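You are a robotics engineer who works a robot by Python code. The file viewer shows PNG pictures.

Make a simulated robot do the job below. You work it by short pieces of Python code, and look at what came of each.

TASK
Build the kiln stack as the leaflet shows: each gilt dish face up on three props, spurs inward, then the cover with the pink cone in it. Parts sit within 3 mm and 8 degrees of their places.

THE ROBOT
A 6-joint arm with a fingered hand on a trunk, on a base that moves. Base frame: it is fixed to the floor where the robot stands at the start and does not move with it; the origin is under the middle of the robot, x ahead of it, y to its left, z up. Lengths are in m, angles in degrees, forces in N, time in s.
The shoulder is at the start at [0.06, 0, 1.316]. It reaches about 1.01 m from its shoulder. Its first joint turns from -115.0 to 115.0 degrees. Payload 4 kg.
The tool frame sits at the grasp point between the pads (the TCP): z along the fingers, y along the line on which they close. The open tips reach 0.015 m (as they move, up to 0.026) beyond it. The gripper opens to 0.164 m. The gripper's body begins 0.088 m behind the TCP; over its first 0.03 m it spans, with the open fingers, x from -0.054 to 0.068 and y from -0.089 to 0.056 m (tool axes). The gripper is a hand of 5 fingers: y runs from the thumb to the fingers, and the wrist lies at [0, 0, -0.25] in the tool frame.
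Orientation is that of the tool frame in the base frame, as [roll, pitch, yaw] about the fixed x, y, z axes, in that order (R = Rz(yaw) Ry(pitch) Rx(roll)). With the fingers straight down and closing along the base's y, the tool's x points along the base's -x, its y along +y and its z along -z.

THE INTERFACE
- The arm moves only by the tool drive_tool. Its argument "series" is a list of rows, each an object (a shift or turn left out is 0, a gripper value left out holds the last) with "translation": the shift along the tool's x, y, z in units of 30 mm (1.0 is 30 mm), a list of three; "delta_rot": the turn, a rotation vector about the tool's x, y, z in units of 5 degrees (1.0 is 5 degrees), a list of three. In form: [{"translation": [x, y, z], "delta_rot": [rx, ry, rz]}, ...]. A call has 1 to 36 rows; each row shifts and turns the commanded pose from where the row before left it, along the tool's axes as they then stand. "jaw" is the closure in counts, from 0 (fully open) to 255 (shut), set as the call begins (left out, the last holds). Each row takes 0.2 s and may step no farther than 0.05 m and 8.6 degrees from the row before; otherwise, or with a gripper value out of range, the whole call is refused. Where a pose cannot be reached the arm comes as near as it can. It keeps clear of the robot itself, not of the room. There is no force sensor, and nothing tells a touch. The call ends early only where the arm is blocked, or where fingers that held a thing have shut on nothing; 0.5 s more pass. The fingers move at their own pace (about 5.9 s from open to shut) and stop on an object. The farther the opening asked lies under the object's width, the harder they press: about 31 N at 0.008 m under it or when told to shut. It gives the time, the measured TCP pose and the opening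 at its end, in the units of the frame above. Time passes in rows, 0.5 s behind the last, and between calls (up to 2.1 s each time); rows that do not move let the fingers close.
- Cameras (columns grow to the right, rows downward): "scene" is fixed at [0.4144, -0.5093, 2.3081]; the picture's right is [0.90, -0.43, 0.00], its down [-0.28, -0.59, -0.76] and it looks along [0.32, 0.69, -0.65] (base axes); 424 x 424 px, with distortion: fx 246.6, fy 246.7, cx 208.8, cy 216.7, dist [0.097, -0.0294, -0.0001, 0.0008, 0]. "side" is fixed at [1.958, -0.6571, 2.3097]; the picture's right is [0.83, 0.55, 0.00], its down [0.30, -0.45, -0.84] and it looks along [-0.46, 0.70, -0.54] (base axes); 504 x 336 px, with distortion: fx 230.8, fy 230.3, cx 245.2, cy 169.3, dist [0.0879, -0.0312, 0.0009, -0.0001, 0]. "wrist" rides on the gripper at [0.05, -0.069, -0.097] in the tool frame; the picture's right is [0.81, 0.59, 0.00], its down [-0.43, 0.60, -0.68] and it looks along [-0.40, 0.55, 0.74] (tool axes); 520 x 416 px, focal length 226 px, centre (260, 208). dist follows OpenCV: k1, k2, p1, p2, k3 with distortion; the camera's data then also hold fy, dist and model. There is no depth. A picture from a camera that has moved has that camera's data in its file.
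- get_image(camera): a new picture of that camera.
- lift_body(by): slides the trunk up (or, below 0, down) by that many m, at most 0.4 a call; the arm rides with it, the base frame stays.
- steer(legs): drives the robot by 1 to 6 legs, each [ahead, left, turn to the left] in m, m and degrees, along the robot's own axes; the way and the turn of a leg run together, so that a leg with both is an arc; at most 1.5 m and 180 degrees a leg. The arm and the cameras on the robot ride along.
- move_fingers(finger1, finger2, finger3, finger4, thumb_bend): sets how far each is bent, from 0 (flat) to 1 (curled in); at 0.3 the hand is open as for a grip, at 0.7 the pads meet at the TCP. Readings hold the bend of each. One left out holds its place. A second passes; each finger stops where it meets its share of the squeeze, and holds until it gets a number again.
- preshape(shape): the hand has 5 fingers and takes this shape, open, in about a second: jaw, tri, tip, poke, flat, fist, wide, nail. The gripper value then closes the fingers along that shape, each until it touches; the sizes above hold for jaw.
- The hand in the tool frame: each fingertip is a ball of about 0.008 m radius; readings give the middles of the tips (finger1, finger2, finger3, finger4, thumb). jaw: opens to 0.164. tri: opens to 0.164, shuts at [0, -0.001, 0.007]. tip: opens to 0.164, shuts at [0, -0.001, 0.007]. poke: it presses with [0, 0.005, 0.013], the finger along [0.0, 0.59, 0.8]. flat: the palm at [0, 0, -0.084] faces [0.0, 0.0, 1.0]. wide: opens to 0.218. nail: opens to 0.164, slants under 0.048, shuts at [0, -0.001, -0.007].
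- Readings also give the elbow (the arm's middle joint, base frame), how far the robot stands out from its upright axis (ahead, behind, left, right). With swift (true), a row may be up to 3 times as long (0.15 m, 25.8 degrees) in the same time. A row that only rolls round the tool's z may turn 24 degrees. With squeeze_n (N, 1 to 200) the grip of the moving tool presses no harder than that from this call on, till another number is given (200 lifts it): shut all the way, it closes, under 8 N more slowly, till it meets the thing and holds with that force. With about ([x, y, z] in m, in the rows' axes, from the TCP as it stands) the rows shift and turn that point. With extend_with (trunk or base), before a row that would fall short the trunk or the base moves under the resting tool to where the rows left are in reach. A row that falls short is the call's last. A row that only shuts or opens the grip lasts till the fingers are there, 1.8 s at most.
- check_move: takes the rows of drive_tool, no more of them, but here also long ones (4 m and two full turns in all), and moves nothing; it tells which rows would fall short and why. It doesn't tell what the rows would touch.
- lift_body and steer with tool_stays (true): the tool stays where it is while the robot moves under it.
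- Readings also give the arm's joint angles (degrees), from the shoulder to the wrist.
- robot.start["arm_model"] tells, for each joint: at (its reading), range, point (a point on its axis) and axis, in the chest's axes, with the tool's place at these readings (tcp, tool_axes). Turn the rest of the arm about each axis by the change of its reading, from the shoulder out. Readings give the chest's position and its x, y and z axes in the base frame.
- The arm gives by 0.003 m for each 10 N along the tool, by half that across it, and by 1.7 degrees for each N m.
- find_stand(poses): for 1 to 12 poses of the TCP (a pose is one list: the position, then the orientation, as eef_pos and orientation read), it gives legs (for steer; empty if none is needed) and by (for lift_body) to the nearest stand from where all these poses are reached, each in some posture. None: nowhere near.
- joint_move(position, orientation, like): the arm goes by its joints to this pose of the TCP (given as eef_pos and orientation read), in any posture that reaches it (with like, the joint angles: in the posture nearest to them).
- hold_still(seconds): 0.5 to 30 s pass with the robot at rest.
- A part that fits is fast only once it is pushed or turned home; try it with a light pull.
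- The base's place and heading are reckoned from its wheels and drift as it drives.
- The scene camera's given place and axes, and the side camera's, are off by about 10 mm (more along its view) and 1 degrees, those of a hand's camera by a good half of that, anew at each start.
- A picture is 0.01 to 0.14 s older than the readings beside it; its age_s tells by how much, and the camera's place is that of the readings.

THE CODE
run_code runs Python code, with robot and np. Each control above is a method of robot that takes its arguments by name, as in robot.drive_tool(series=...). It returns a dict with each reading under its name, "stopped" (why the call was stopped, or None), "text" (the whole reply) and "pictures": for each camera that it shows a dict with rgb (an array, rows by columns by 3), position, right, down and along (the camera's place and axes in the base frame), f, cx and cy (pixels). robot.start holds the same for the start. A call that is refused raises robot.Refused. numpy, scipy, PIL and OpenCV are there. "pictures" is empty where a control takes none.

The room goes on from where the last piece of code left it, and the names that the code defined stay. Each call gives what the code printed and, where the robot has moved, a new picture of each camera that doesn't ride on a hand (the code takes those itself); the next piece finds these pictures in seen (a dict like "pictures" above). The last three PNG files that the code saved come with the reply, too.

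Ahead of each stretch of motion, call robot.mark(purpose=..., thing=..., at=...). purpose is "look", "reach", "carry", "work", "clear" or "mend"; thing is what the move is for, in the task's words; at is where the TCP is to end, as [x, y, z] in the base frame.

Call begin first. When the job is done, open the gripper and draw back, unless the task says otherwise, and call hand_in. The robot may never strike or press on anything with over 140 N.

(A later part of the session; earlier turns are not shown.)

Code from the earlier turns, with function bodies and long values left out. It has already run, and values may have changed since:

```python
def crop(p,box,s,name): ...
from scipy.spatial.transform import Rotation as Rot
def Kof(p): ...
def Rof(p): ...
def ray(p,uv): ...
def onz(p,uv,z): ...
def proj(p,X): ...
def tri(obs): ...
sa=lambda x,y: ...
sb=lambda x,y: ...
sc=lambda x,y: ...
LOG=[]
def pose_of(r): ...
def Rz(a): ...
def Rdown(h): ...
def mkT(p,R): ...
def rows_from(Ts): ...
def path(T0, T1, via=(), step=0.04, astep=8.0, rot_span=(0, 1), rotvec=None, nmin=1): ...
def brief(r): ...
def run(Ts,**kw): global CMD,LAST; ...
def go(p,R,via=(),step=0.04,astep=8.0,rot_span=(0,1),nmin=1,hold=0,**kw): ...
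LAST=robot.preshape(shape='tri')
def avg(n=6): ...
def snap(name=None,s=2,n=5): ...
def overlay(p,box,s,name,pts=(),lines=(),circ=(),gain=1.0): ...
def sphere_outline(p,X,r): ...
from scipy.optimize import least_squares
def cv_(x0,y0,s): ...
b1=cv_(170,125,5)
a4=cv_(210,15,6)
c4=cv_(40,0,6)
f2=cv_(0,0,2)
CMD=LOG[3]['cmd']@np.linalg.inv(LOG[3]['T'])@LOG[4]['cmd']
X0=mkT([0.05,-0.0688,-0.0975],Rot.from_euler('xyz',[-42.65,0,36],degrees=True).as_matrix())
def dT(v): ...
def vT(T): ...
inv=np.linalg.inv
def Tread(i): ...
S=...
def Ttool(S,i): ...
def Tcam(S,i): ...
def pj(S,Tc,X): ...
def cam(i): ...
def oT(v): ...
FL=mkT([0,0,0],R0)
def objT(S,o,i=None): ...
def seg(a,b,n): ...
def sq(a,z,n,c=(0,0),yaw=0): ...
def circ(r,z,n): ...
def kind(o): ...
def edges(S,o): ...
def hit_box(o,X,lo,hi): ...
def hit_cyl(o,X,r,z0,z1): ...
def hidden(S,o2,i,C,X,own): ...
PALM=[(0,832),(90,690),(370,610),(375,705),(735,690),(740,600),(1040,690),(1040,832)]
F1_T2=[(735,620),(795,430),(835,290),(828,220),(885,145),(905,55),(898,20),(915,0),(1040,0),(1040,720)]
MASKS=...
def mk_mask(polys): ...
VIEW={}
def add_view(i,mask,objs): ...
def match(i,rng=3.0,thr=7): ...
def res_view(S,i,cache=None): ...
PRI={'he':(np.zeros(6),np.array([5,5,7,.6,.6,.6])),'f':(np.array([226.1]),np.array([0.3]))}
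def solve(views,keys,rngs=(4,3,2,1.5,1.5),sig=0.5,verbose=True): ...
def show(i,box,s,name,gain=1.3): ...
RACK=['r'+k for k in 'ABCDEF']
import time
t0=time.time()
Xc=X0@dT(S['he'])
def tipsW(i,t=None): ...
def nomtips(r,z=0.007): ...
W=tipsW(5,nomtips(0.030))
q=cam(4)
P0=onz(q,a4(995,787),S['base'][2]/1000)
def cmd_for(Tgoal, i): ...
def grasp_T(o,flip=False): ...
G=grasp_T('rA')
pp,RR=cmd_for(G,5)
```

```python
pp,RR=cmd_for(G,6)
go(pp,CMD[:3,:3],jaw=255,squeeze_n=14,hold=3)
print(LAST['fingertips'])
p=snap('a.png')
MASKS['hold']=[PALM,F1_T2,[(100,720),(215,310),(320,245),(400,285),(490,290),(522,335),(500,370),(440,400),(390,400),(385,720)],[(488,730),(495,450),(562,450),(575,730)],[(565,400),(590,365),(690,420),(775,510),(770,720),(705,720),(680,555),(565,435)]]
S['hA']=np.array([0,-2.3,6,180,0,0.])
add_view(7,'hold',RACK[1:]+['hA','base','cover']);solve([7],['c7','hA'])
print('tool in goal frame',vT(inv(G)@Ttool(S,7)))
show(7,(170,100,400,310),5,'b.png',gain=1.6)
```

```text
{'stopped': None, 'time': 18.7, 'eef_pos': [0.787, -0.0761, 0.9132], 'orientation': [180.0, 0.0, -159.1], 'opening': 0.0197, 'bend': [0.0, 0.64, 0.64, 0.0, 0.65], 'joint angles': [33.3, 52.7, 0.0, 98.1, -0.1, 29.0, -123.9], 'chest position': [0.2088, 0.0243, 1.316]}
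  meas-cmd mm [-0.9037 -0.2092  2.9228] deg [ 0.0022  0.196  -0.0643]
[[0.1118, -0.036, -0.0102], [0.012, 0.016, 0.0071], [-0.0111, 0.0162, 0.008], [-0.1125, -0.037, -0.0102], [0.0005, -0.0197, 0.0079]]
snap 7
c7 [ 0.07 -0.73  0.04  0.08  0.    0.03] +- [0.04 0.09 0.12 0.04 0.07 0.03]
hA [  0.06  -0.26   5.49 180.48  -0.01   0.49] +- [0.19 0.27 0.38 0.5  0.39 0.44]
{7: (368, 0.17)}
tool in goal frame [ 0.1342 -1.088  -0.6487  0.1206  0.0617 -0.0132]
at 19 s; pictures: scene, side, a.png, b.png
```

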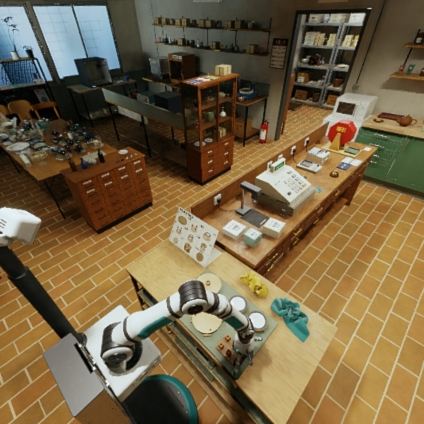

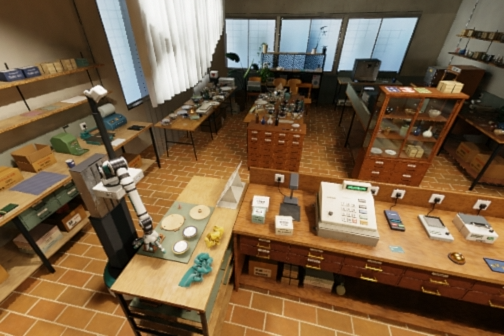

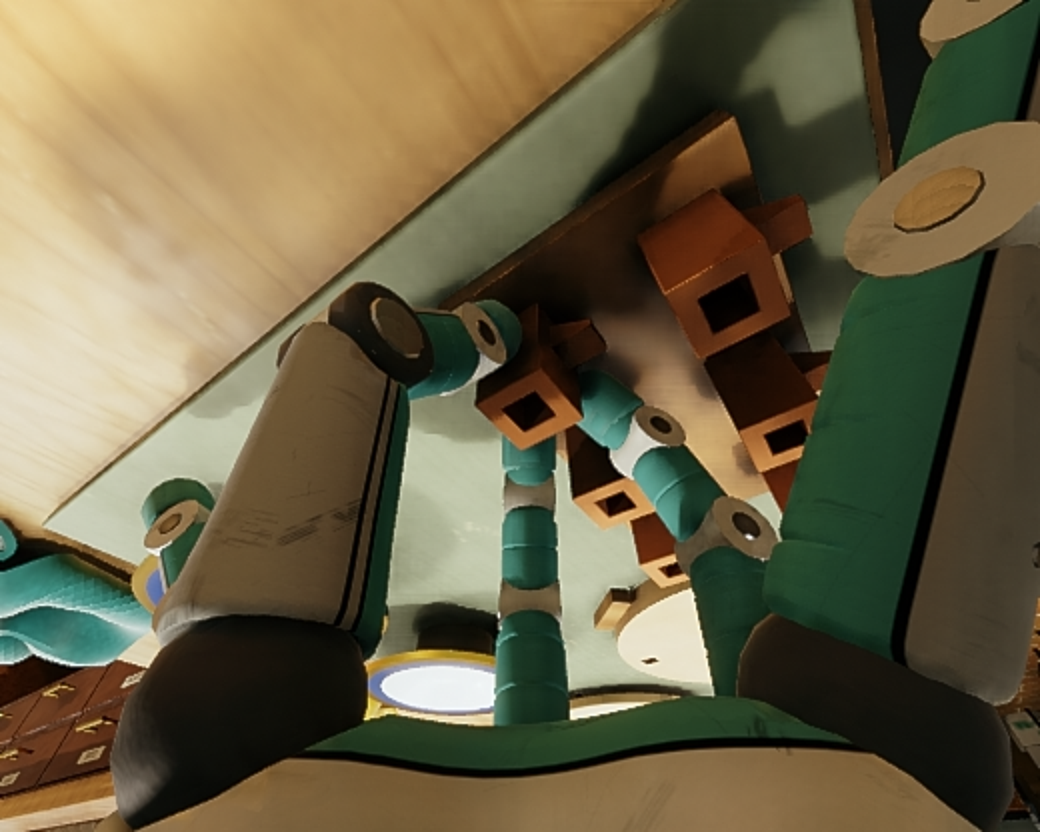

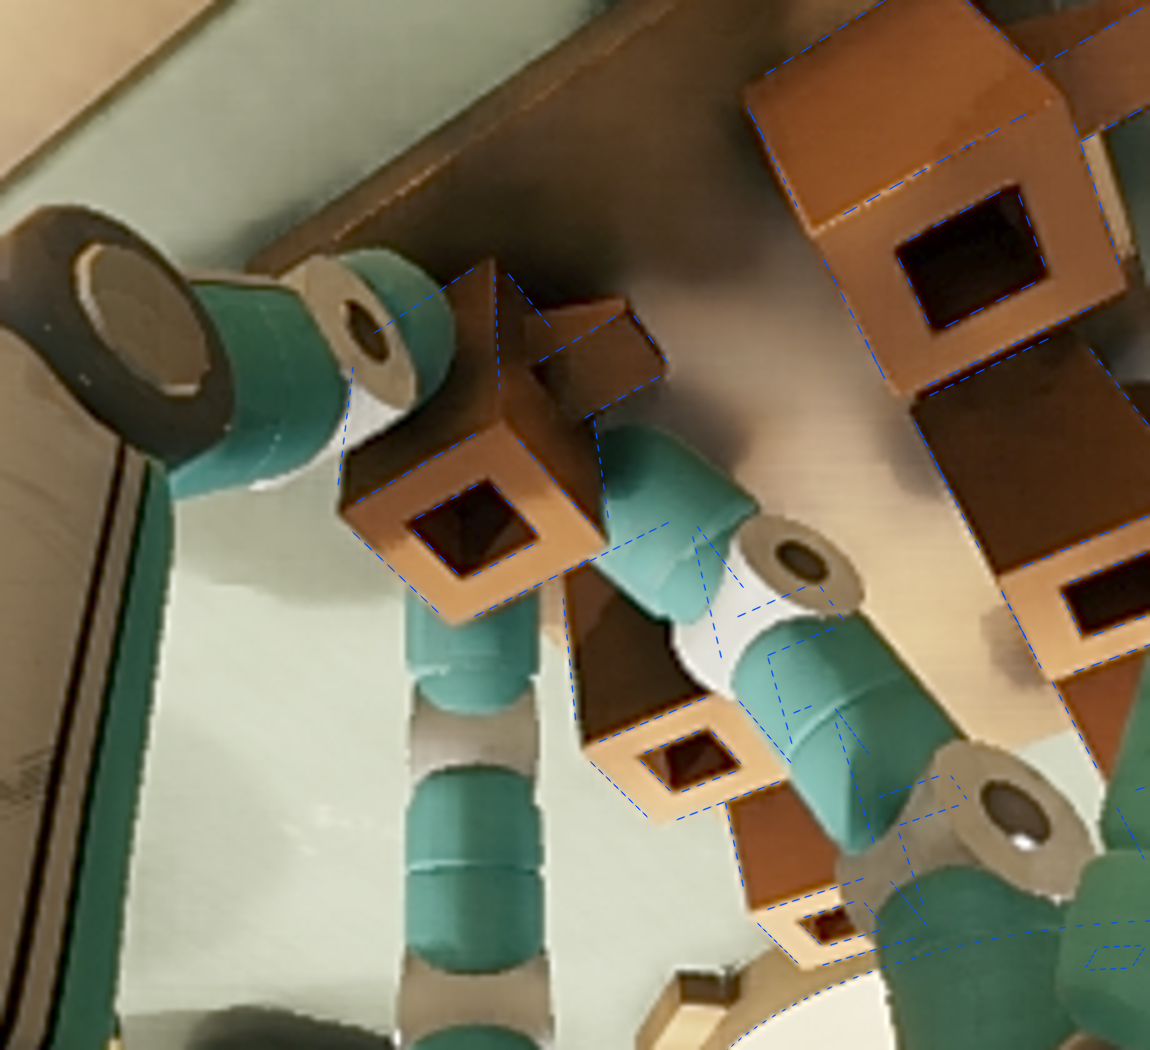

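```python
def hop_path(T0,T1,ztop,up=0.02,dn=0.012,yaw=None,v0=0.008,v1=0.005,vmax=0.045,astep=8.4,rc=0.04):
    # straight up, rounded corner, across, rounded corner, straight down
    a=T0[:3,3];b=T1[:3,3];Z=np.array([0,0,1.])
    A=np.r_[a[:2],ztop];B=np.r_[b[:2],ztop];L=np.linalg.norm(B-A);e=(B-A)/L;r=min(rc,L/2)
    t=np.linspace(0,1,200,endpoint=False)[:,None]
    lin=lambda p,q:p+(q-p)*t;bez=lambda p,c,q:(1-t)**2*p+2*t*(1-t)*c+t*t*q
    X=np.vstack([lin(a,a+up*Z),bez(a+up*Z,A,A+r*e),lin(A+r*e,B-r*e),bez(B-r*e,B,b+dn*Z),lin(b+dn*Z,b),b])
    s=np.r_[0,np.cumsum(np.linalg.norm(np.diff(X,axis=0),axis=1))]
    w=np.clip((X-a)@e/L,0,1)
    D=T1[:3,:3]@T0[:3,:3].T
    if yaw is None: yaw=np.degrees(np.arctan2(D[1,0],D[0,0]))
    rest=Rot.from_matrix(D@Rz(-yaw)).as_rotvec()
    acc=0.011
    v=np.minimum(vmax,np.minimum(np.sqrt((v0/2)**2+2*acc*np.maximum(s-up*.3,s*.3)),np.sqrt((v1/2)**2+2*acc*np.maximum(s[-1]-s-dn*.3,(s[-1]-s)*.3))))
    c=np.r_[0,np.cumsum(np.maximum(np.diff(s)/v[1:],np.diff(w)*abs(yaw)/astep)+1e-9)]
    n=int(np.ceil(c[-1]));k=np.linspace(0,c[-1],n+1)
    out=[]
    for kk in k:
        ww=np.interp(kk,c,w);out.append(mkT([np.interp(kk,c,X[:,j]) for j in range(3)],Rot.from_rotvec(rest*ww).as_matrix()@Rz(yaw*ww)@T0[:3,:3]))
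    return out
def seat(j,tier=0):
    b=S['base'];a=b[3]+120*j;r=S['based'][1]
    return np.array([b[0]+r*np.cos(np.radians(a)),b[1]+r*np.sin(np.radians(a)),b[2]+S['prop'][1]*(tier+1),a+180])
def tool_for(Tobj,h,dz=0):
    T=Tobj@inv(FL@oT(S[h]));T[2,3]+=dz;return T
MASKS['hold']=[PALM,F1_T2,[(100,720),(150,620),(270,345),(350,275),(420,302),(490,295),(526,322),(520,362),(470,396),(415,405),(385,720)],[(135,500),(175,470),(225,495),(160,610)],[(488,730),(496,440),(522,457),(562,438),(575,730)],[(583,375),(597,364),(690,415),(780,510),(770,720),(705,720),(670,560),(582,435)]]
G=tool_for(oT(seat(0)),'hA',0.018)
Ts=hop_path(CMD,mkT(G[:3,3]-[0,0,0.002],Rdown(20)),0.978,up=0.03,dn=0.015,rc=0.03)
print(np.array([T[:3,3] for T in Ts]))
robot.mark(purpose='carry',thing='prop',at=tool_for(oT(seat(0)),'hA')[:3,3].tolist())
run(Ts)
p=snap('a.png')
add_view(8,'hold',['hA','base','cover']);solve([8],['c8','hA'])
def report(i,h,Tgoal):
    D=inv(Tgoal)@objT(S,h,i);print('held in goal frame: top',vT(D).round(2),' peg tip',(D@[0,0,-(S['prop'][1]+8)/1000,1])[:2].round(5)*1000,' track',((Ttool(S,i)[:3,3]-LOG[i]['cmd'][:3,3])*1000).round(2))
report(8,'hA',oT(seat(0)))
show(8,(130,20,430,330),4,'b.png',gain=1.3)
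```

```text
[[ 0.7879 -0.0759  0.9103]
 [ 0.7879 -0.0759  0.9158]
 [ 0.7879 -0.0759  0.9246]
 [ 0.7879 -0.0759  0.9412]
 [ 0.7874 -0.0694  0.9672]
 [ 0.785  -0.0353  0.978 ]
 [ 0.7818  0.0085  0.978 ]
 [ 0.7787  0.0524  0.978 ]
 [ 0.7755  0.0963  0.978 ]
 [ 0.7724  0.1402  0.978 ]
 [ 0.7695  0.1792  0.9777]
 [ 0.7679  0.2014  0.9621]
 [ 0.7678  0.2039  0.9441]
 [ 0.7678  0.2039  0.9356]
 [ 0.7678  0.2039  0.9316]]
{'stopped': None, 'time': 22.5, 'eef_pos': [0.7654, 0.2039, 0.93], 'orientation': [180.0, -0.3, -159.8], 'opening': 0.0214, 'bend': [0.18, 0.66, 0.65, 0.18, 0.65], 'joint angles': [2.8, 49.6, 0.0, 100.9, 0.1, 29.6, -92.9], 'chest position': [0.2086, 0.0255, 1.3153]}
  meas-cmd mm [-2.3683  0.0187 -1.6475] deg [-0.1031  0.2817  0.2   ]
snap 8
c8 [-0.59 -1.08 -0.1   0.07  0.02 -0.01] +- [0.22 0.17 0.31 0.08 0.06 0.04]
hA [  0.37  -0.61   6.01 179.81   1.14   0.31] +- [0.2  0.3  0.41 0.46 0.41 0.37]
{8: (164, 0.13)}
held in goal frame: top [ 0.26  0.79 14.89 -1.05 -0.6  -0.23]  peg tip [0.7  0.04]  track [-0.46 -0.65 -1.63]
at 23 s; pictures: scene, side, a.png, b.png
```

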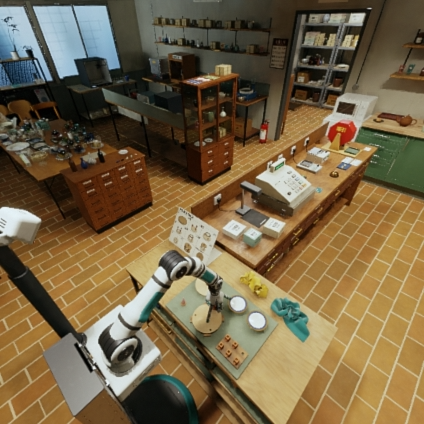

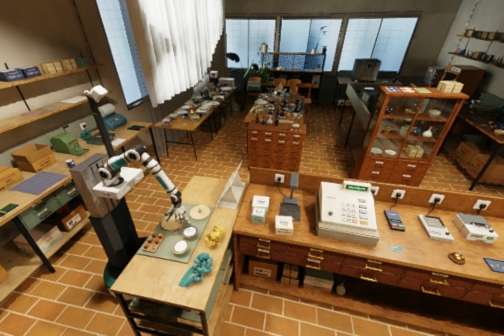

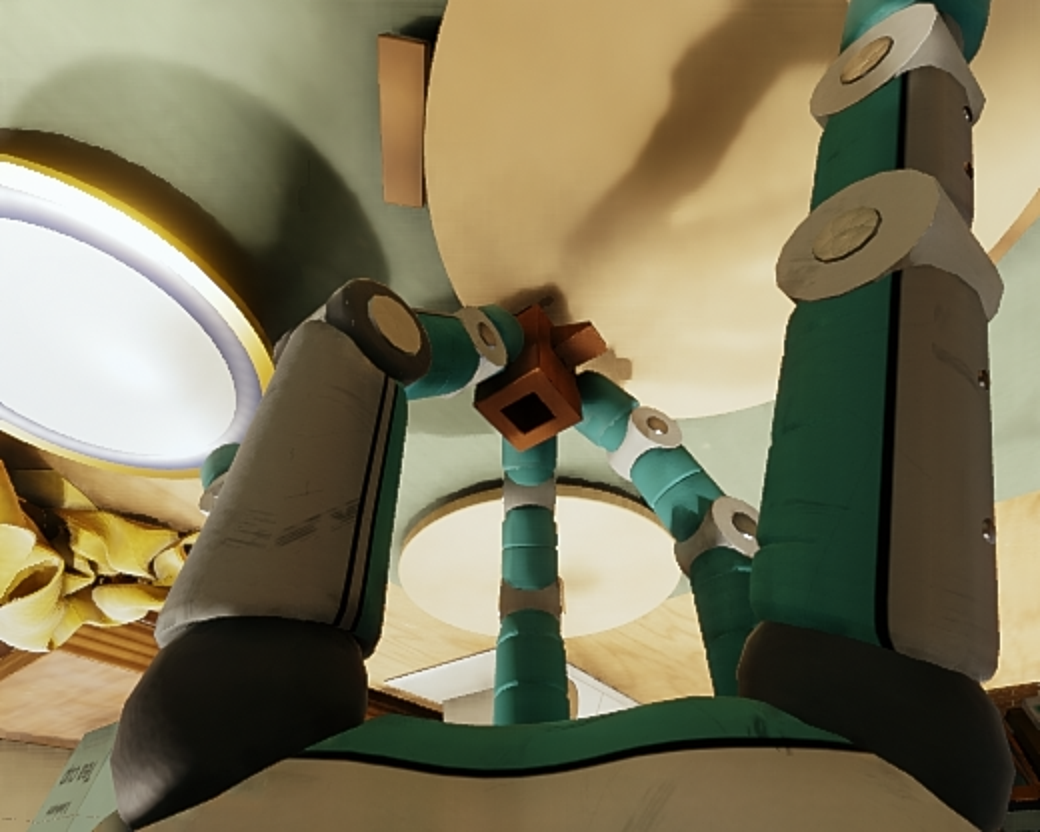

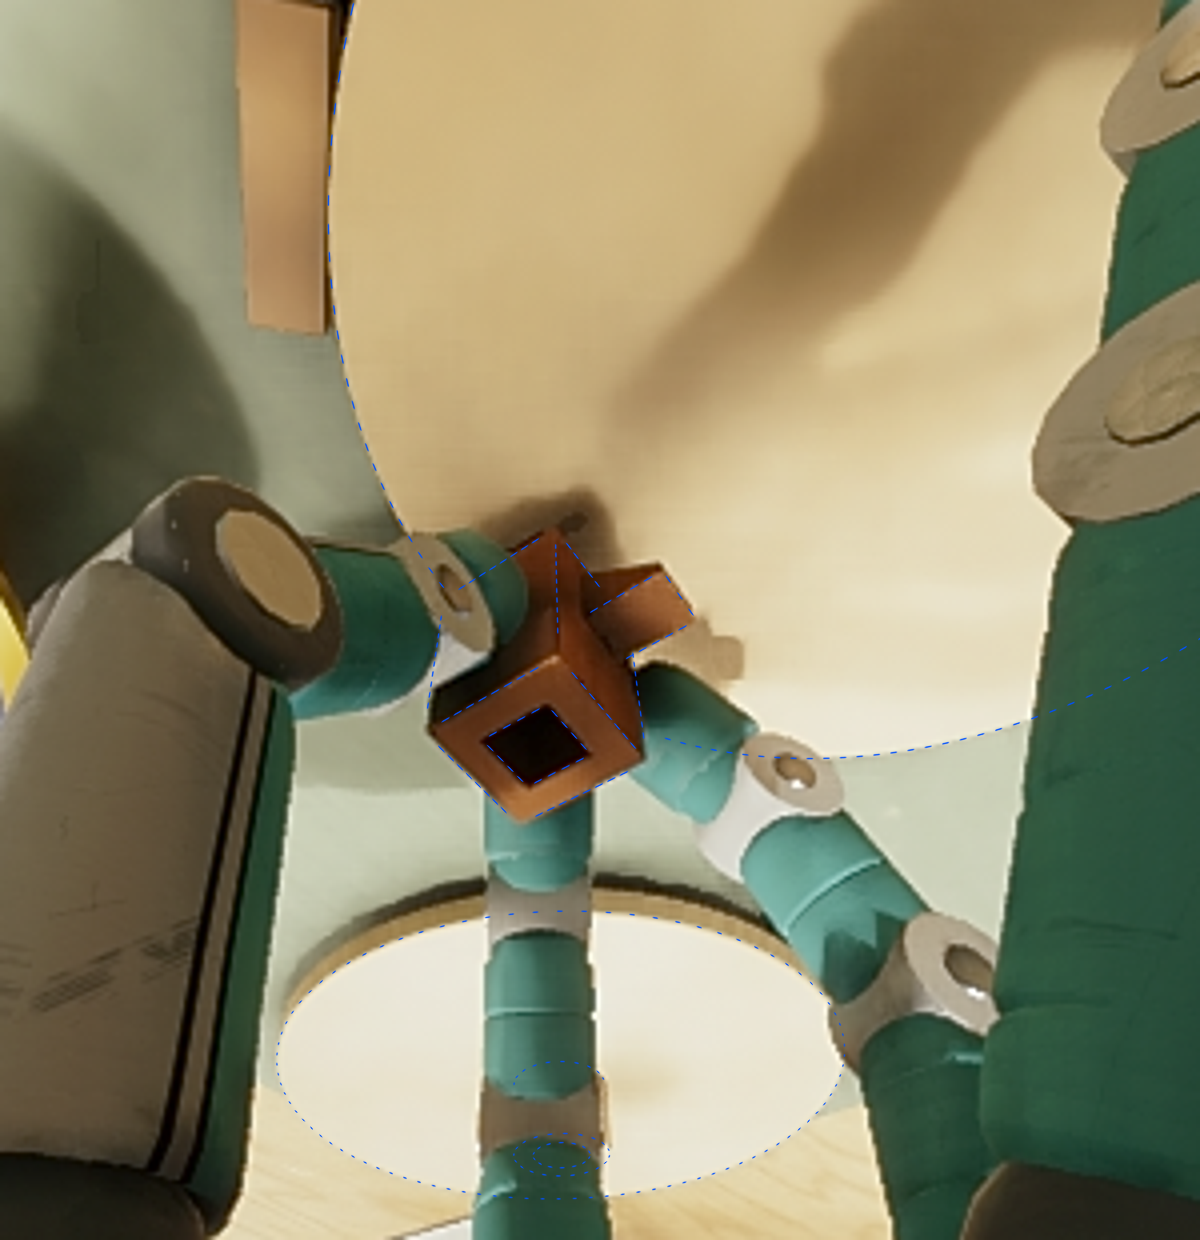

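```python
print(LAST['fingertips']);print(tipsW(8))
o=[(cam(1),b1(194,388)),(cam(4),f2(377,447)),(cam(5),f2(452,604))]
print(tri(o))
d1=tri(o)[0];d2=onz(cam(1),f2(322,310),d1[2]);print(d2)
S['dishd']=np.array([57,51,44,0,-2.]);S['dish1']=d1*1000;S['dish2']=d2*1000
for i in (1,3,4,5,6,7,8): VIEW[i]['objs']+=['dish1','dish2']
show(1,(120,100,260,240),6,'a.png');show(8,(0,60,200,260),5,'b.png',gain=1);show(5,(160,220,290,340),7,'c.png',gain=1)
```

```text
[[0.0985, -0.0318, 0.0014], [0.0097, 0.015, 0.006], [-0.0102, 0.0144, 0.0055], [-0.0988, -0.0318, 0.001], [0.0001, -0.018, 0.0059]]
[[0.6859 0.1392 0.9292]
 [0.753  0.2139 0.924 ]
 [0.7719 0.2203 0.9244]
 [0.871  0.2077 0.9286]
 [0.7734 0.1863 0.9241]]
(array([0.9126, 0.1705, 0.8933]), [0.0017, 0.0035, 0.0048])
[0.9507 0.03   0.8933]
at 23 s; pictures: a.png, b.png, c.png
```

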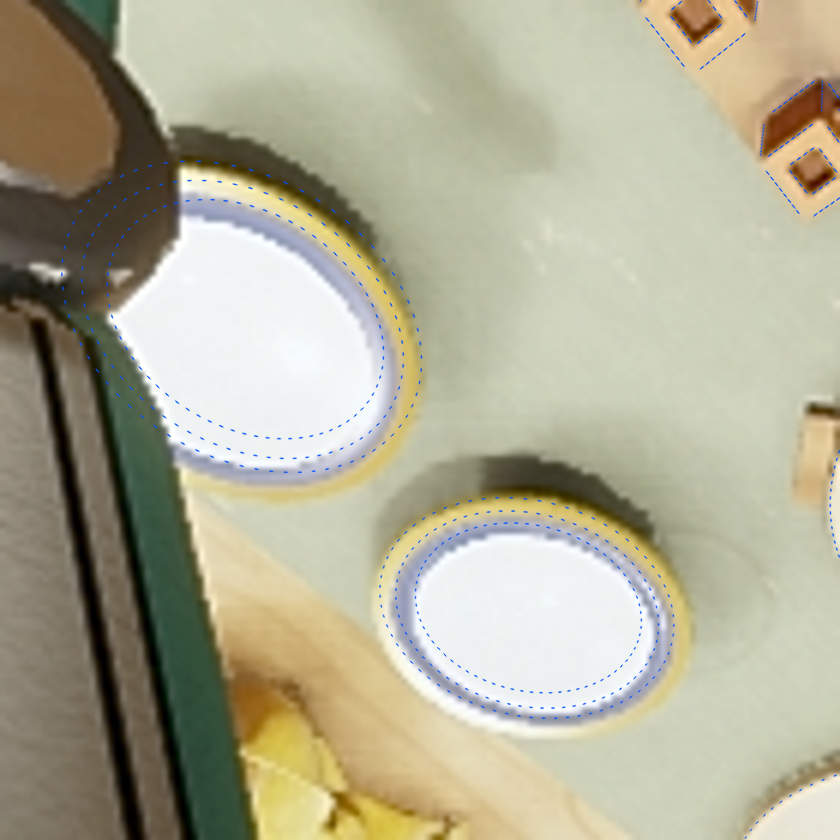

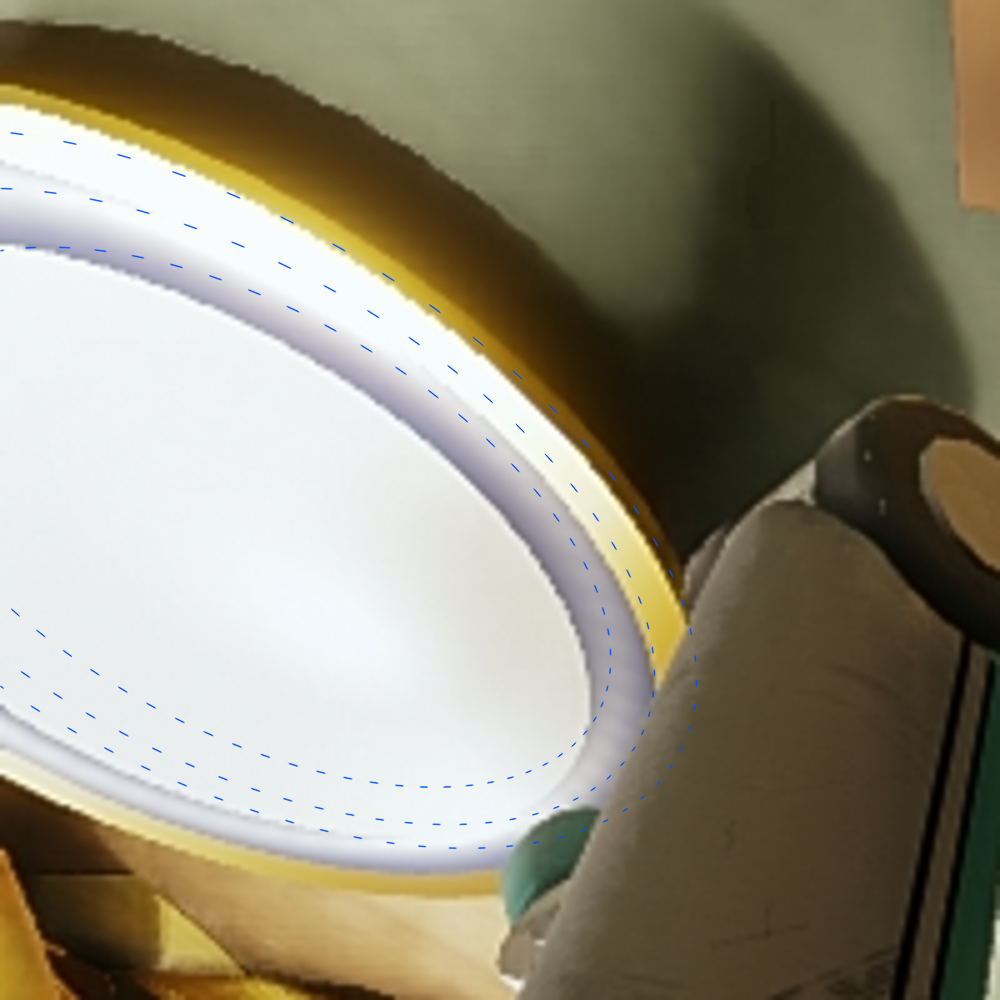

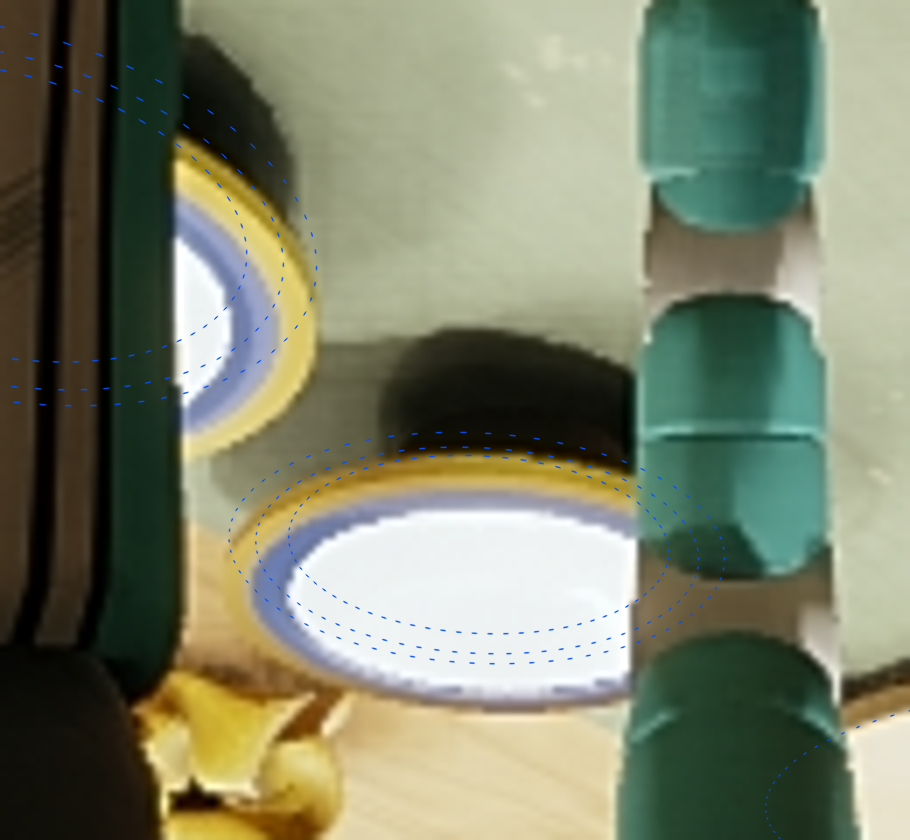

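```python
u1=cv_(120,100,6);u8=cv_(0,60,5);u5=cv_(160,220,7)
def fitcirc(obs,x0):
    def f(x): return [np.linalg.norm(onz(cam(i),u,x[2]/1000)[:2]*1000-x[:2])-x[3] for i,u in obs]
    r=least_squares(f,x0);return r.x,np.round(r.fun,1)
o=[(1,u1(*u)) for u in [(416,600),(530,532),(645,622),(540,702)]]+[(8,u8(*u)) for u in [(0,247),(300,350),(500,520),(592,700)]]+[(5,u5(*u)) for u in [(288,593),(490,510),(600,522)]]
x,r=fitcirc(o,[910,170,900,44]);print(x,r)
o=[(1,u1(*u)) for u in [(392,600),(530,516),(668,622),(540,722)]]+[(8,u8(*u)) for u in [(0,162),(480,412),(654,690),(400,868),(0,745)]]+[(5,u5(*u)) for u in [(252,590),(490,490),(490,703)]]
x2,r=fitcirc(o,[910,170,900,50]);print(x2,r)
o=[(1,u1(*u)) for u in [(200,196),(402,370),(280,484)]]+[(5,u5(*u)) for u in [(280,330),(180,200),(190,430)]]
x3,r=fitcirc(o,[950,30,900,50]);print(x3,r)
S['dish1']=x2[:3].copy();S['dish2']=np.r_[x3[:2],x2[2]];S['dishd']=np.array([x2[3]+7.5,x2[3],x[3],0,x[2]-x2[2]])
MASKS['hold'][1]=[(735,620),(745,590),(783,310),(768,265),(805,205),(815,135),(803,100),(845,0),(1000,0),(1010,310),(1005,720)]
add_view(8,'hold',['hA','base','cover','dish1'])
S['hA0']=S['hA'].copy();VIEW[7]['objs']=RACK[1:]+['hA0','base','cover','dish1','dish2']
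solve([1,3,4,5,6,7,8],['dish1','dish2','dishd'],rngs=(2,1.5,1.5))
show(1,(120,100,260,240),6,'a.png');show(8,(0,60,200,260),5,'b.png',gain=1);show(5,(160,220,290,340),7,'c.png',gain=1)
```

```text
[906.1652 165.455  905.9334  43.6985] [ 0.2  1.  -0.5 -1.9 -1.  -0.  -0.3  2.1  1.4 -1.9  1. ]
[905.8113 165.7253 907.2115  52.884 ] [-0.   0.1 -1.1 -1.  -0.3  0.5  1.1  0.1  0.5  0.  -0.1  0.1]
[950.0708  30.3034 907.0222  52.0472] [ 0.4  1.2  0.3  0.3 -1.2 -0.9]
dish1 [906.25 167.01 906.67] +- [0.08 0.08 0.1 ]
dish2 [951.28  29.82 907.38] +- [0.12 0.09 0.13]
dishd [59.97 53.52 45.1  -0.03  0.17] +- [0.06 0.07 0.06 0.1  0.1 ]
{1: (1196, 0.13), 3: (360, 0.13), 4: (571, 0.13), 5: (755, 0.17), 6: (438, 0.18), 7: (425, 0.21), 8: (251, 0.17)}
at 23 s; pictures: a.png, b.png, c.png
```

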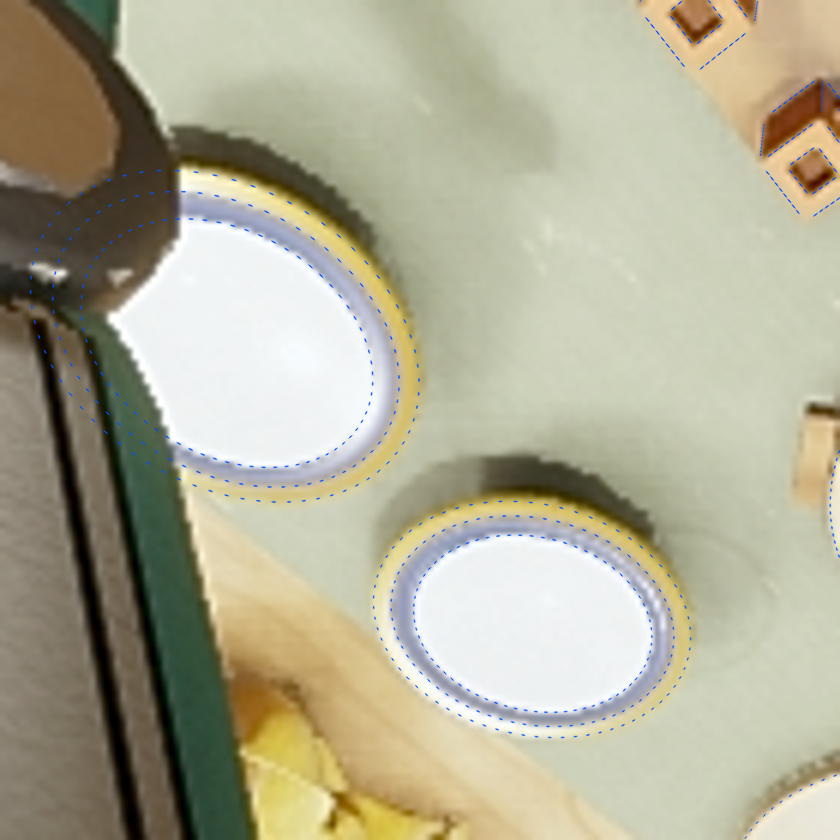

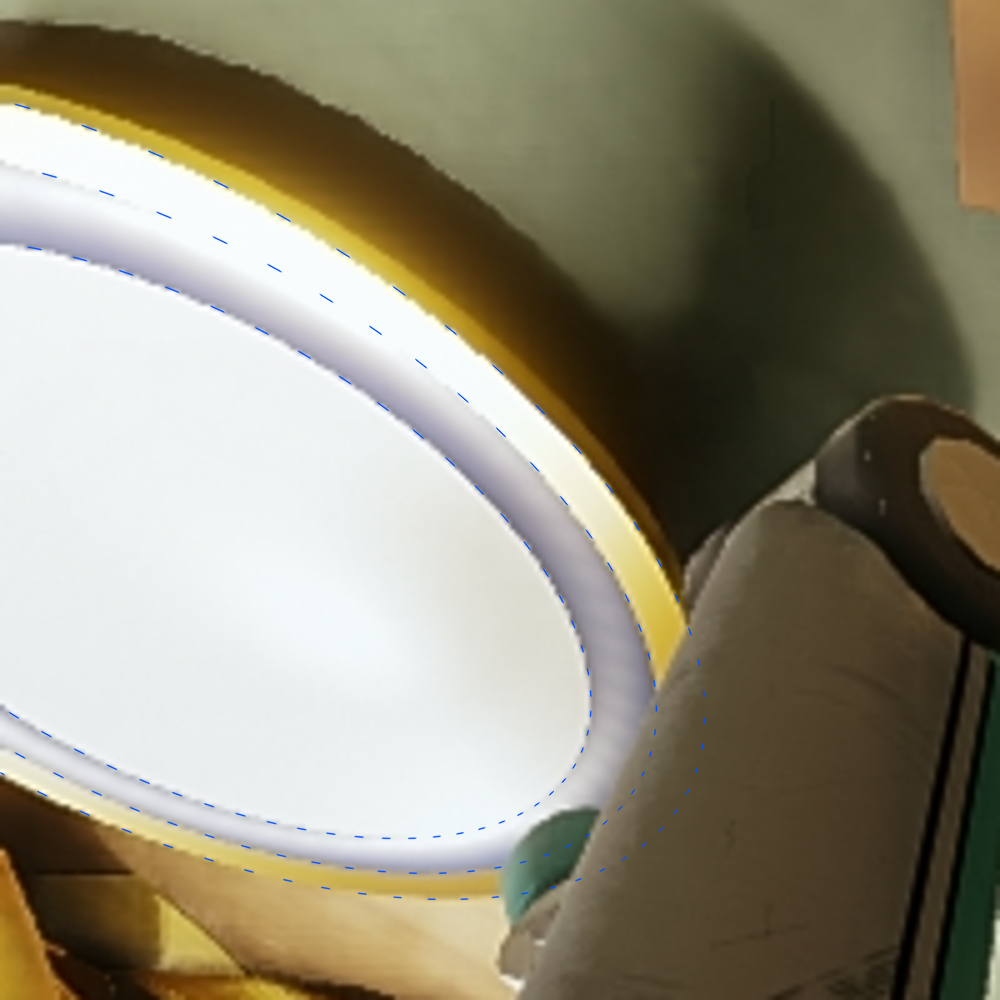

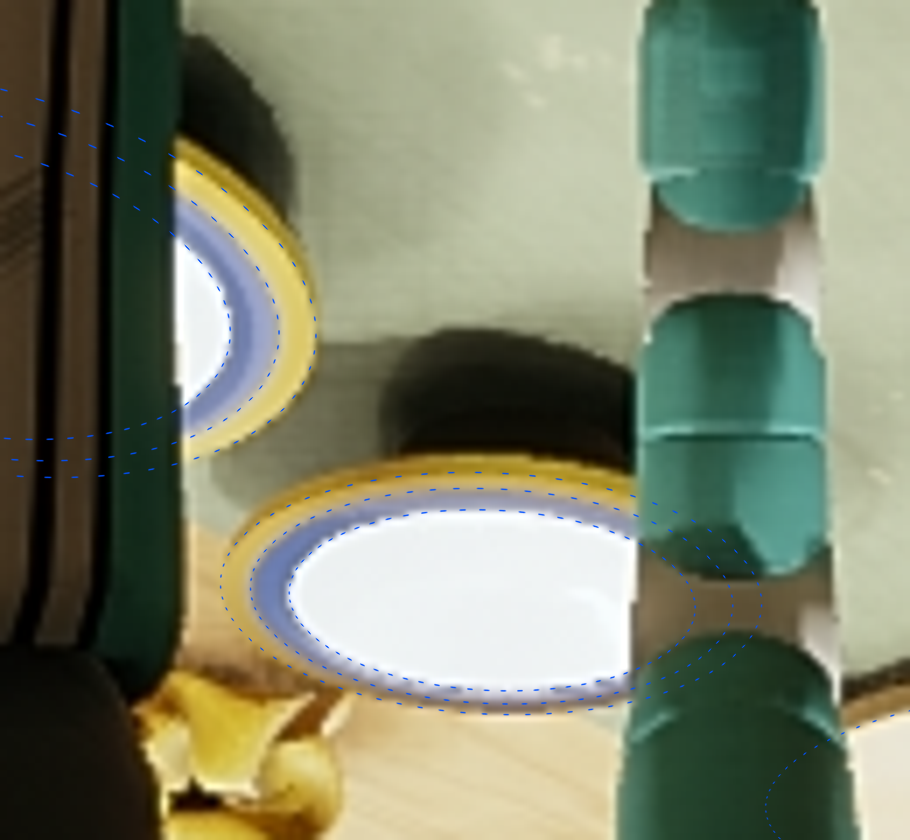

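```python
solve([8],['c8','hA'],rngs=(1.5,1.5));report(8,'hA',oT(seat(0)))
def peg_cmd(i,h,Tgoal,dz,tilt=0.0):
    # command that puts the peg's tip over the socket, the prop dz above its seat
    To=objT(S,h,i);tip=np.array([0,0,-(S['prop'][1]+6)/1000,1])
    rv=Rot.from_matrix(Tgoal[:3,:3]@To[:3,:3].T).as_rotvec();rv[:2]*=tilt;D=Rot.from_rotvec(rv).as_matrix()
    Tn=Ttool(S,i);g=(Tgoal@tip)[:3]+[0,0,dz]
    return cmd_for(mkT(g+D@(Tn[:3,3]-(To@tip)[:3]),D@Tn[:3,:3]),i)
pp,RR=peg_cmd(8,'hA',oT(seat(0)),0.0048,tilt=0.5);print(pp-CMD[:3,3])
go(pp,RR,via=[[pp[0],pp[1],CMD[2,3]-0.001]]*2,step=0.003,rot_span=(0,.5))
def look_held(h_prev,objs,goal,mask='hold',box=(130,20,430,330),s=4,extra=(),rngs=(4,3,2,1.5,1.5)):
    snap();i=len(LOG)-1;h='h%d'%i;S[h]=S[h_prev].copy()
    add_view(i,mask,[h]+objs);solve([i],['c%d'%i,h]+list(extra),rngs=rngs);report(i,h,goal);show(i,box,s,'b.png',gain=1.4);return i,h
i,h=look_held('hA',['base','cover','dish1'],oT(seat(0)));print(tipsW(i))
```

```text
c8 [-0.65 -1.05  0.05  0.04  0.01 -0.02] +- [0.12 0.09 0.11 0.03 0.04 0.03]
hA [  0.41  -0.59   5.98 179.98   1.18   0.45] +- [0.2  0.3  0.4  0.47 0.41 0.36]
{8: (252, 0.16)}
held in goal frame: top [ 0.17  0.74 14.71 -1.11 -0.72 -0.06]  peg tip [ 0.69 -0.06]  track [-0.41 -0.6  -1.78]
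[ 0.0003  0.0004 -0.0099]
{'stopped': None, 'time': 24.0, 'eef_pos': [0.7671, 0.2042, 0.9242], 'orientation': [-179.6, 0.0, -159.6], 'opening': 0.0215, 'bend': [0.18, 0.66, 0.66, 0.18, 0.65], 'joint angles': [2.7, 50.4, 0.0, 100.7, -0.7, 28.7, -92.0], 'chest position': [0.2084, 0.0255, 1.3154]}
  meas-cmd mm [-0.9878 -0.1198  2.4692] deg [0.0184 0.3961 0.339 ]
snap 9
c9 [ 0.3  -1.04  0.17 -0.02  0.05  0.05] +- [0.12 0.09 0.11 0.03 0.04 0.03]
h9 [  0.28  -0.97   6.04 180.1    1.56   0.59] +- [0.19 0.29 0.4  0.46 0.45 0.34]
{9: (247, 0.16)}
held in goal frame: top [ 0.25  2.37  8.73 -1.1  -0.57  0.06]  peg tip [0.67 1.58]  track [-0.21 -2.22  2.08]
[[0.6865 0.1381 0.9226]
 [0.7537 0.2124 0.9179]
 [0.7725 0.2191 0.9182]
 [0.8716 0.2065 0.9231]
 [0.7739 0.1854 0.9178]]
at 24 s; pictures: scene, side, b.png
```

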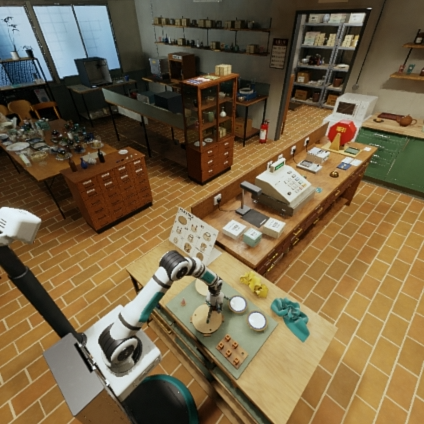

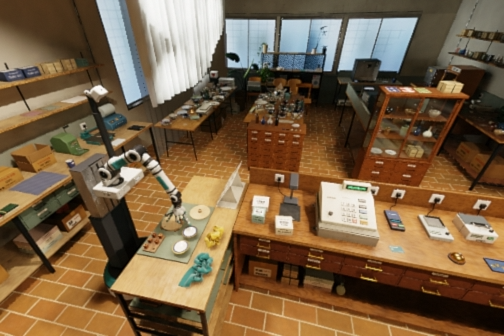

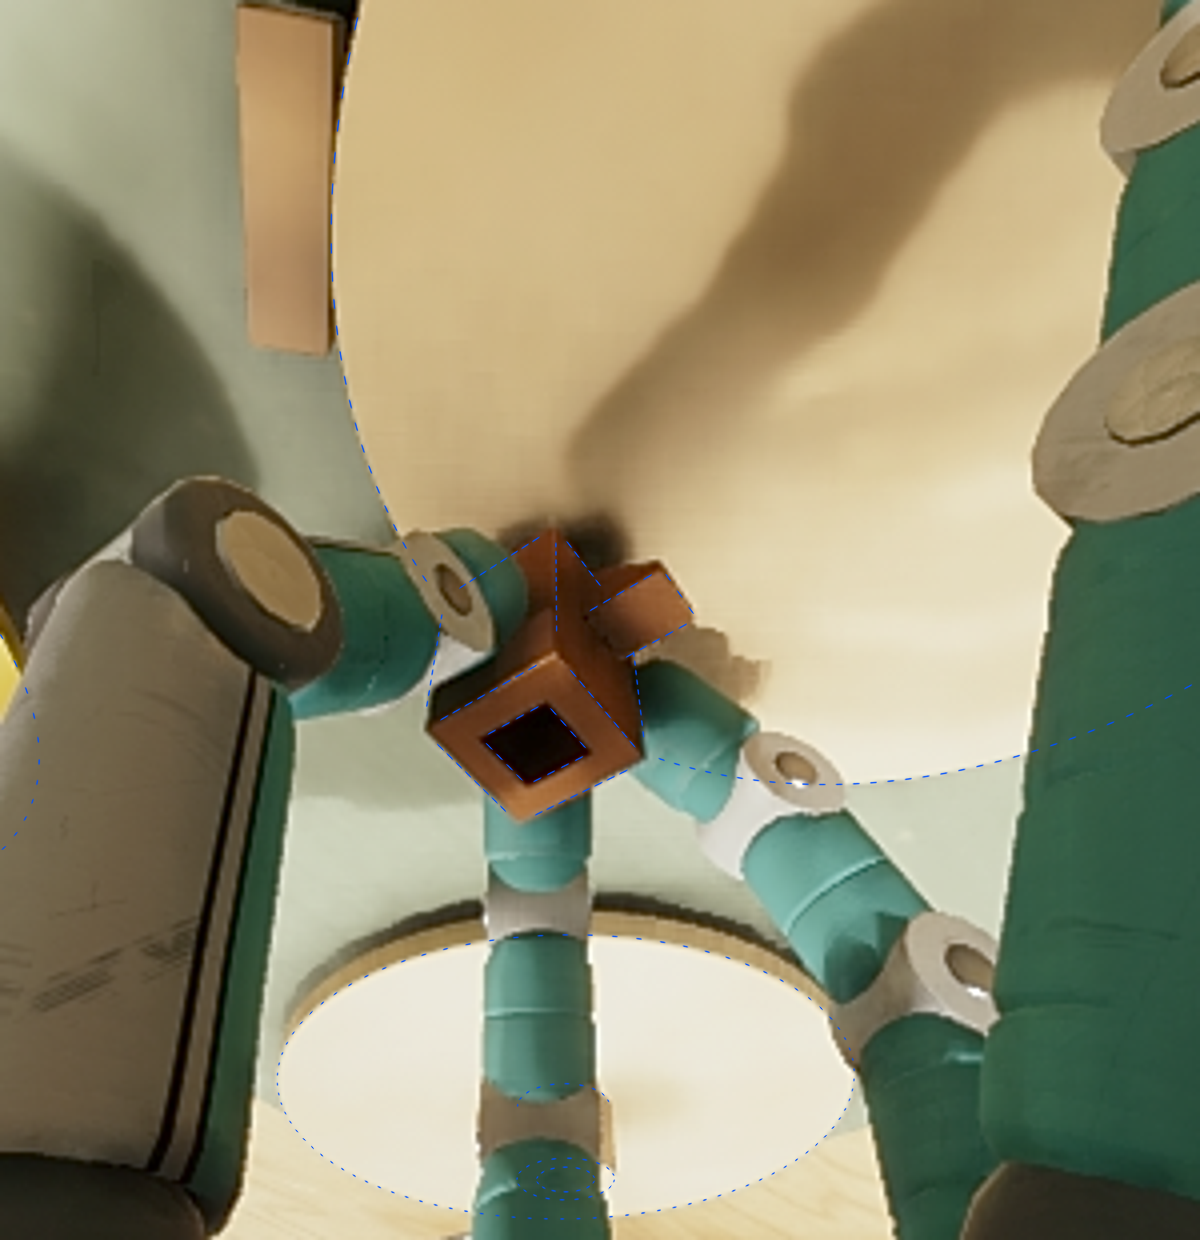

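```python
pp,RR=peg_cmd(i,h,oT(seat(0)),0.0087+0.003);print(pp-CMD[:3,3])
go(pp,CMD[:3,:3],via=[[CMD[0,3],CMD[1,3],pp[2]]],step=0.003)
i,h=look_held(h,['base','cover','dish1'],oT(seat(0)))
print(vT(inv(LOG[i]['cmd'])@Ttool(S,i)))
for k in range(3,i): print(k,vT(inv(LOG[k]['cmd'])@Ttool(S,k)).round(2),LOG[k]['r']['joint angles'])
```

```text
[0.     0.0017 0.003 ]
{'stopped': None, 'time': 24.7, 'eef_pos': [0.7673, 0.2045, 0.9268], 'orientation': [-179.6, 0.0, -159.6], 'opening': 0.0212, 'bend': [0.18, 0.65, 0.66, 0.18, 0.65], 'joint angles': [2.5, 50.1, 0.0, 100.8, -0.7, 28.9, -91.9], 'chest position': [0.2086, 0.0256, 1.3153]}
  meas-cmd mm [-0.8344 -1.562   2.1099] deg [0.0184 0.3961 0.339 ]
snap 10
c10 [-0.43 -1.01  1.95  0.04  0.03  0.03] +- [0.12 0.09 0.11 0.03 0.04 0.03]
h10 [ -0.04  -1.35   6.39 180.     1.98   0.03] +- [0.19 0.3  0.41 0.46 0.44 0.36]
{10: (247, 0.15)}
held in goal frame: top [-0.05  1.27 10.48 -1.51 -0.02 -0.07]  peg tip [-0.04  0.18]  track [-0.19 -2.36  0.53]
[ 0.9872 -2.1553 -0.5112 -0.0861  0.3538 -0.2143]
3 [-0.48 -3.38 -3.51  0.07 -0.04 -0.04] [-8.9, 31.0, 0.0, 110.4, -0.1, 38.6, -20.9]
4 [ 0.12 -1.99  0.01  0.   -0.08 -0.24] [11.4, 29.4, 0.0, 118.3, 0.6, 32.1, -76.8]
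5 [-0.88  0.03 -2.61 -0.07  0.18  0.11] [33.7, 45.7, 0.0, 100.9, 0.2, 33.6, -123.5]
6 [ 1.33  0.3  -2.04  0.05  0.22  0.05] [33.3, 52.8, 0.0, 98.5, 0.0, 28.7, -123.9]
7 [ 1.47 -0.79 -2.69  0.05  0.24  0.09] [33.3, 52.7, 0.0, 98.1, -0.1, 29.0, -123.9]
8 [ 0.59 -0.42  1.78  0.07  0.28 -0.3 ] [2.8, 49.6, 0.0, 100.9, 0.1, 29.6, -92.9]
9 [ 0.95 -2.03 -2.07 -0.09  0.35 -0.24] [2.7, 50.4, 0.0, 100.7, -0.7, 28.7, -92.0]
at 25 s; pictures: scene, side, b.png
```

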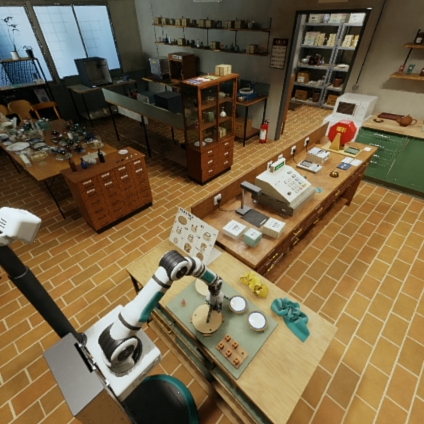

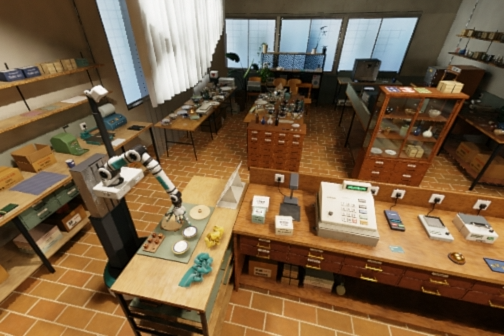

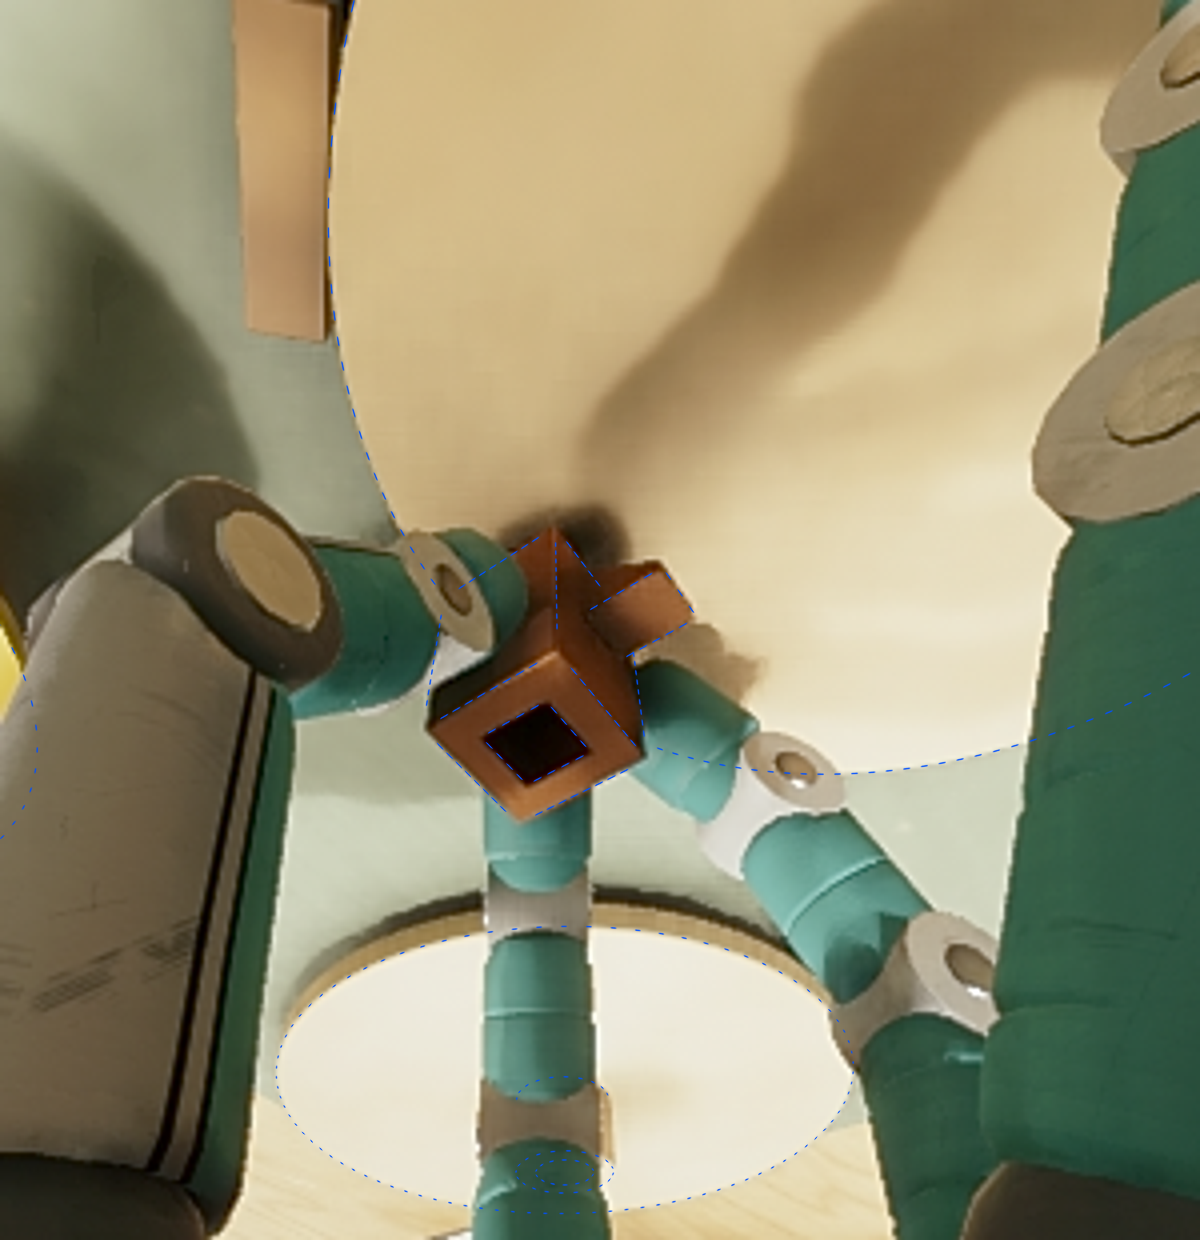

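```python
go(CMD[:3,3]+[0,0.0002,-0.007],CMD[:3,:3],step=0.003)
i,h=look_held(h,['base','cover','dish1'],oT(seat(0)));print(tipsW(i))
```

```text
{'stopped': None, 'time': 25.8, 'eef_pos': [0.7665, 0.2058, 0.9193], 'orientation': [-179.6, 0.1, -159.6], 'opening': 0.0209, 'bend': [0.18, 0.65, 0.65, 0.18, 0.65], 'joint angles': [2.4, 51.0, 0.0, 100.6, -0.7, 28.1, -91.8], 'chest position': [0.2087, 0.0256, 1.3153]}
  meas-cmd mm [-1.6344 -0.462   1.6099] deg [0.053  0.3023 0.3391]
snap 11
c11 [-0.1  -0.99 -0.08  0.07  0.08  0.08] +- [0.13 0.09 0.11 0.03 0.04 0.04]
h11 [ -0.59  -1.45   6.5  179.45   1.47  -1.65] +- [0.19 0.29 0.4  0.44 0.43 0.34]
{11: (230, 0.15)}
held in goal frame: top [ 1.29  0.46  4.19 -1.    1.69 -0.57]  peg tip [ 0.06 -0.26]  track [-1.25 -1.98  1.12]
[[0.6856 0.1403 0.9176]
 [0.7518 0.2135 0.9126]
 [0.7723 0.2213 0.9126]
 [0.8706 0.2087 0.9182]
 [0.773  0.1876 0.9128]]
at 26 s; pictures: scene, side, b.png
```

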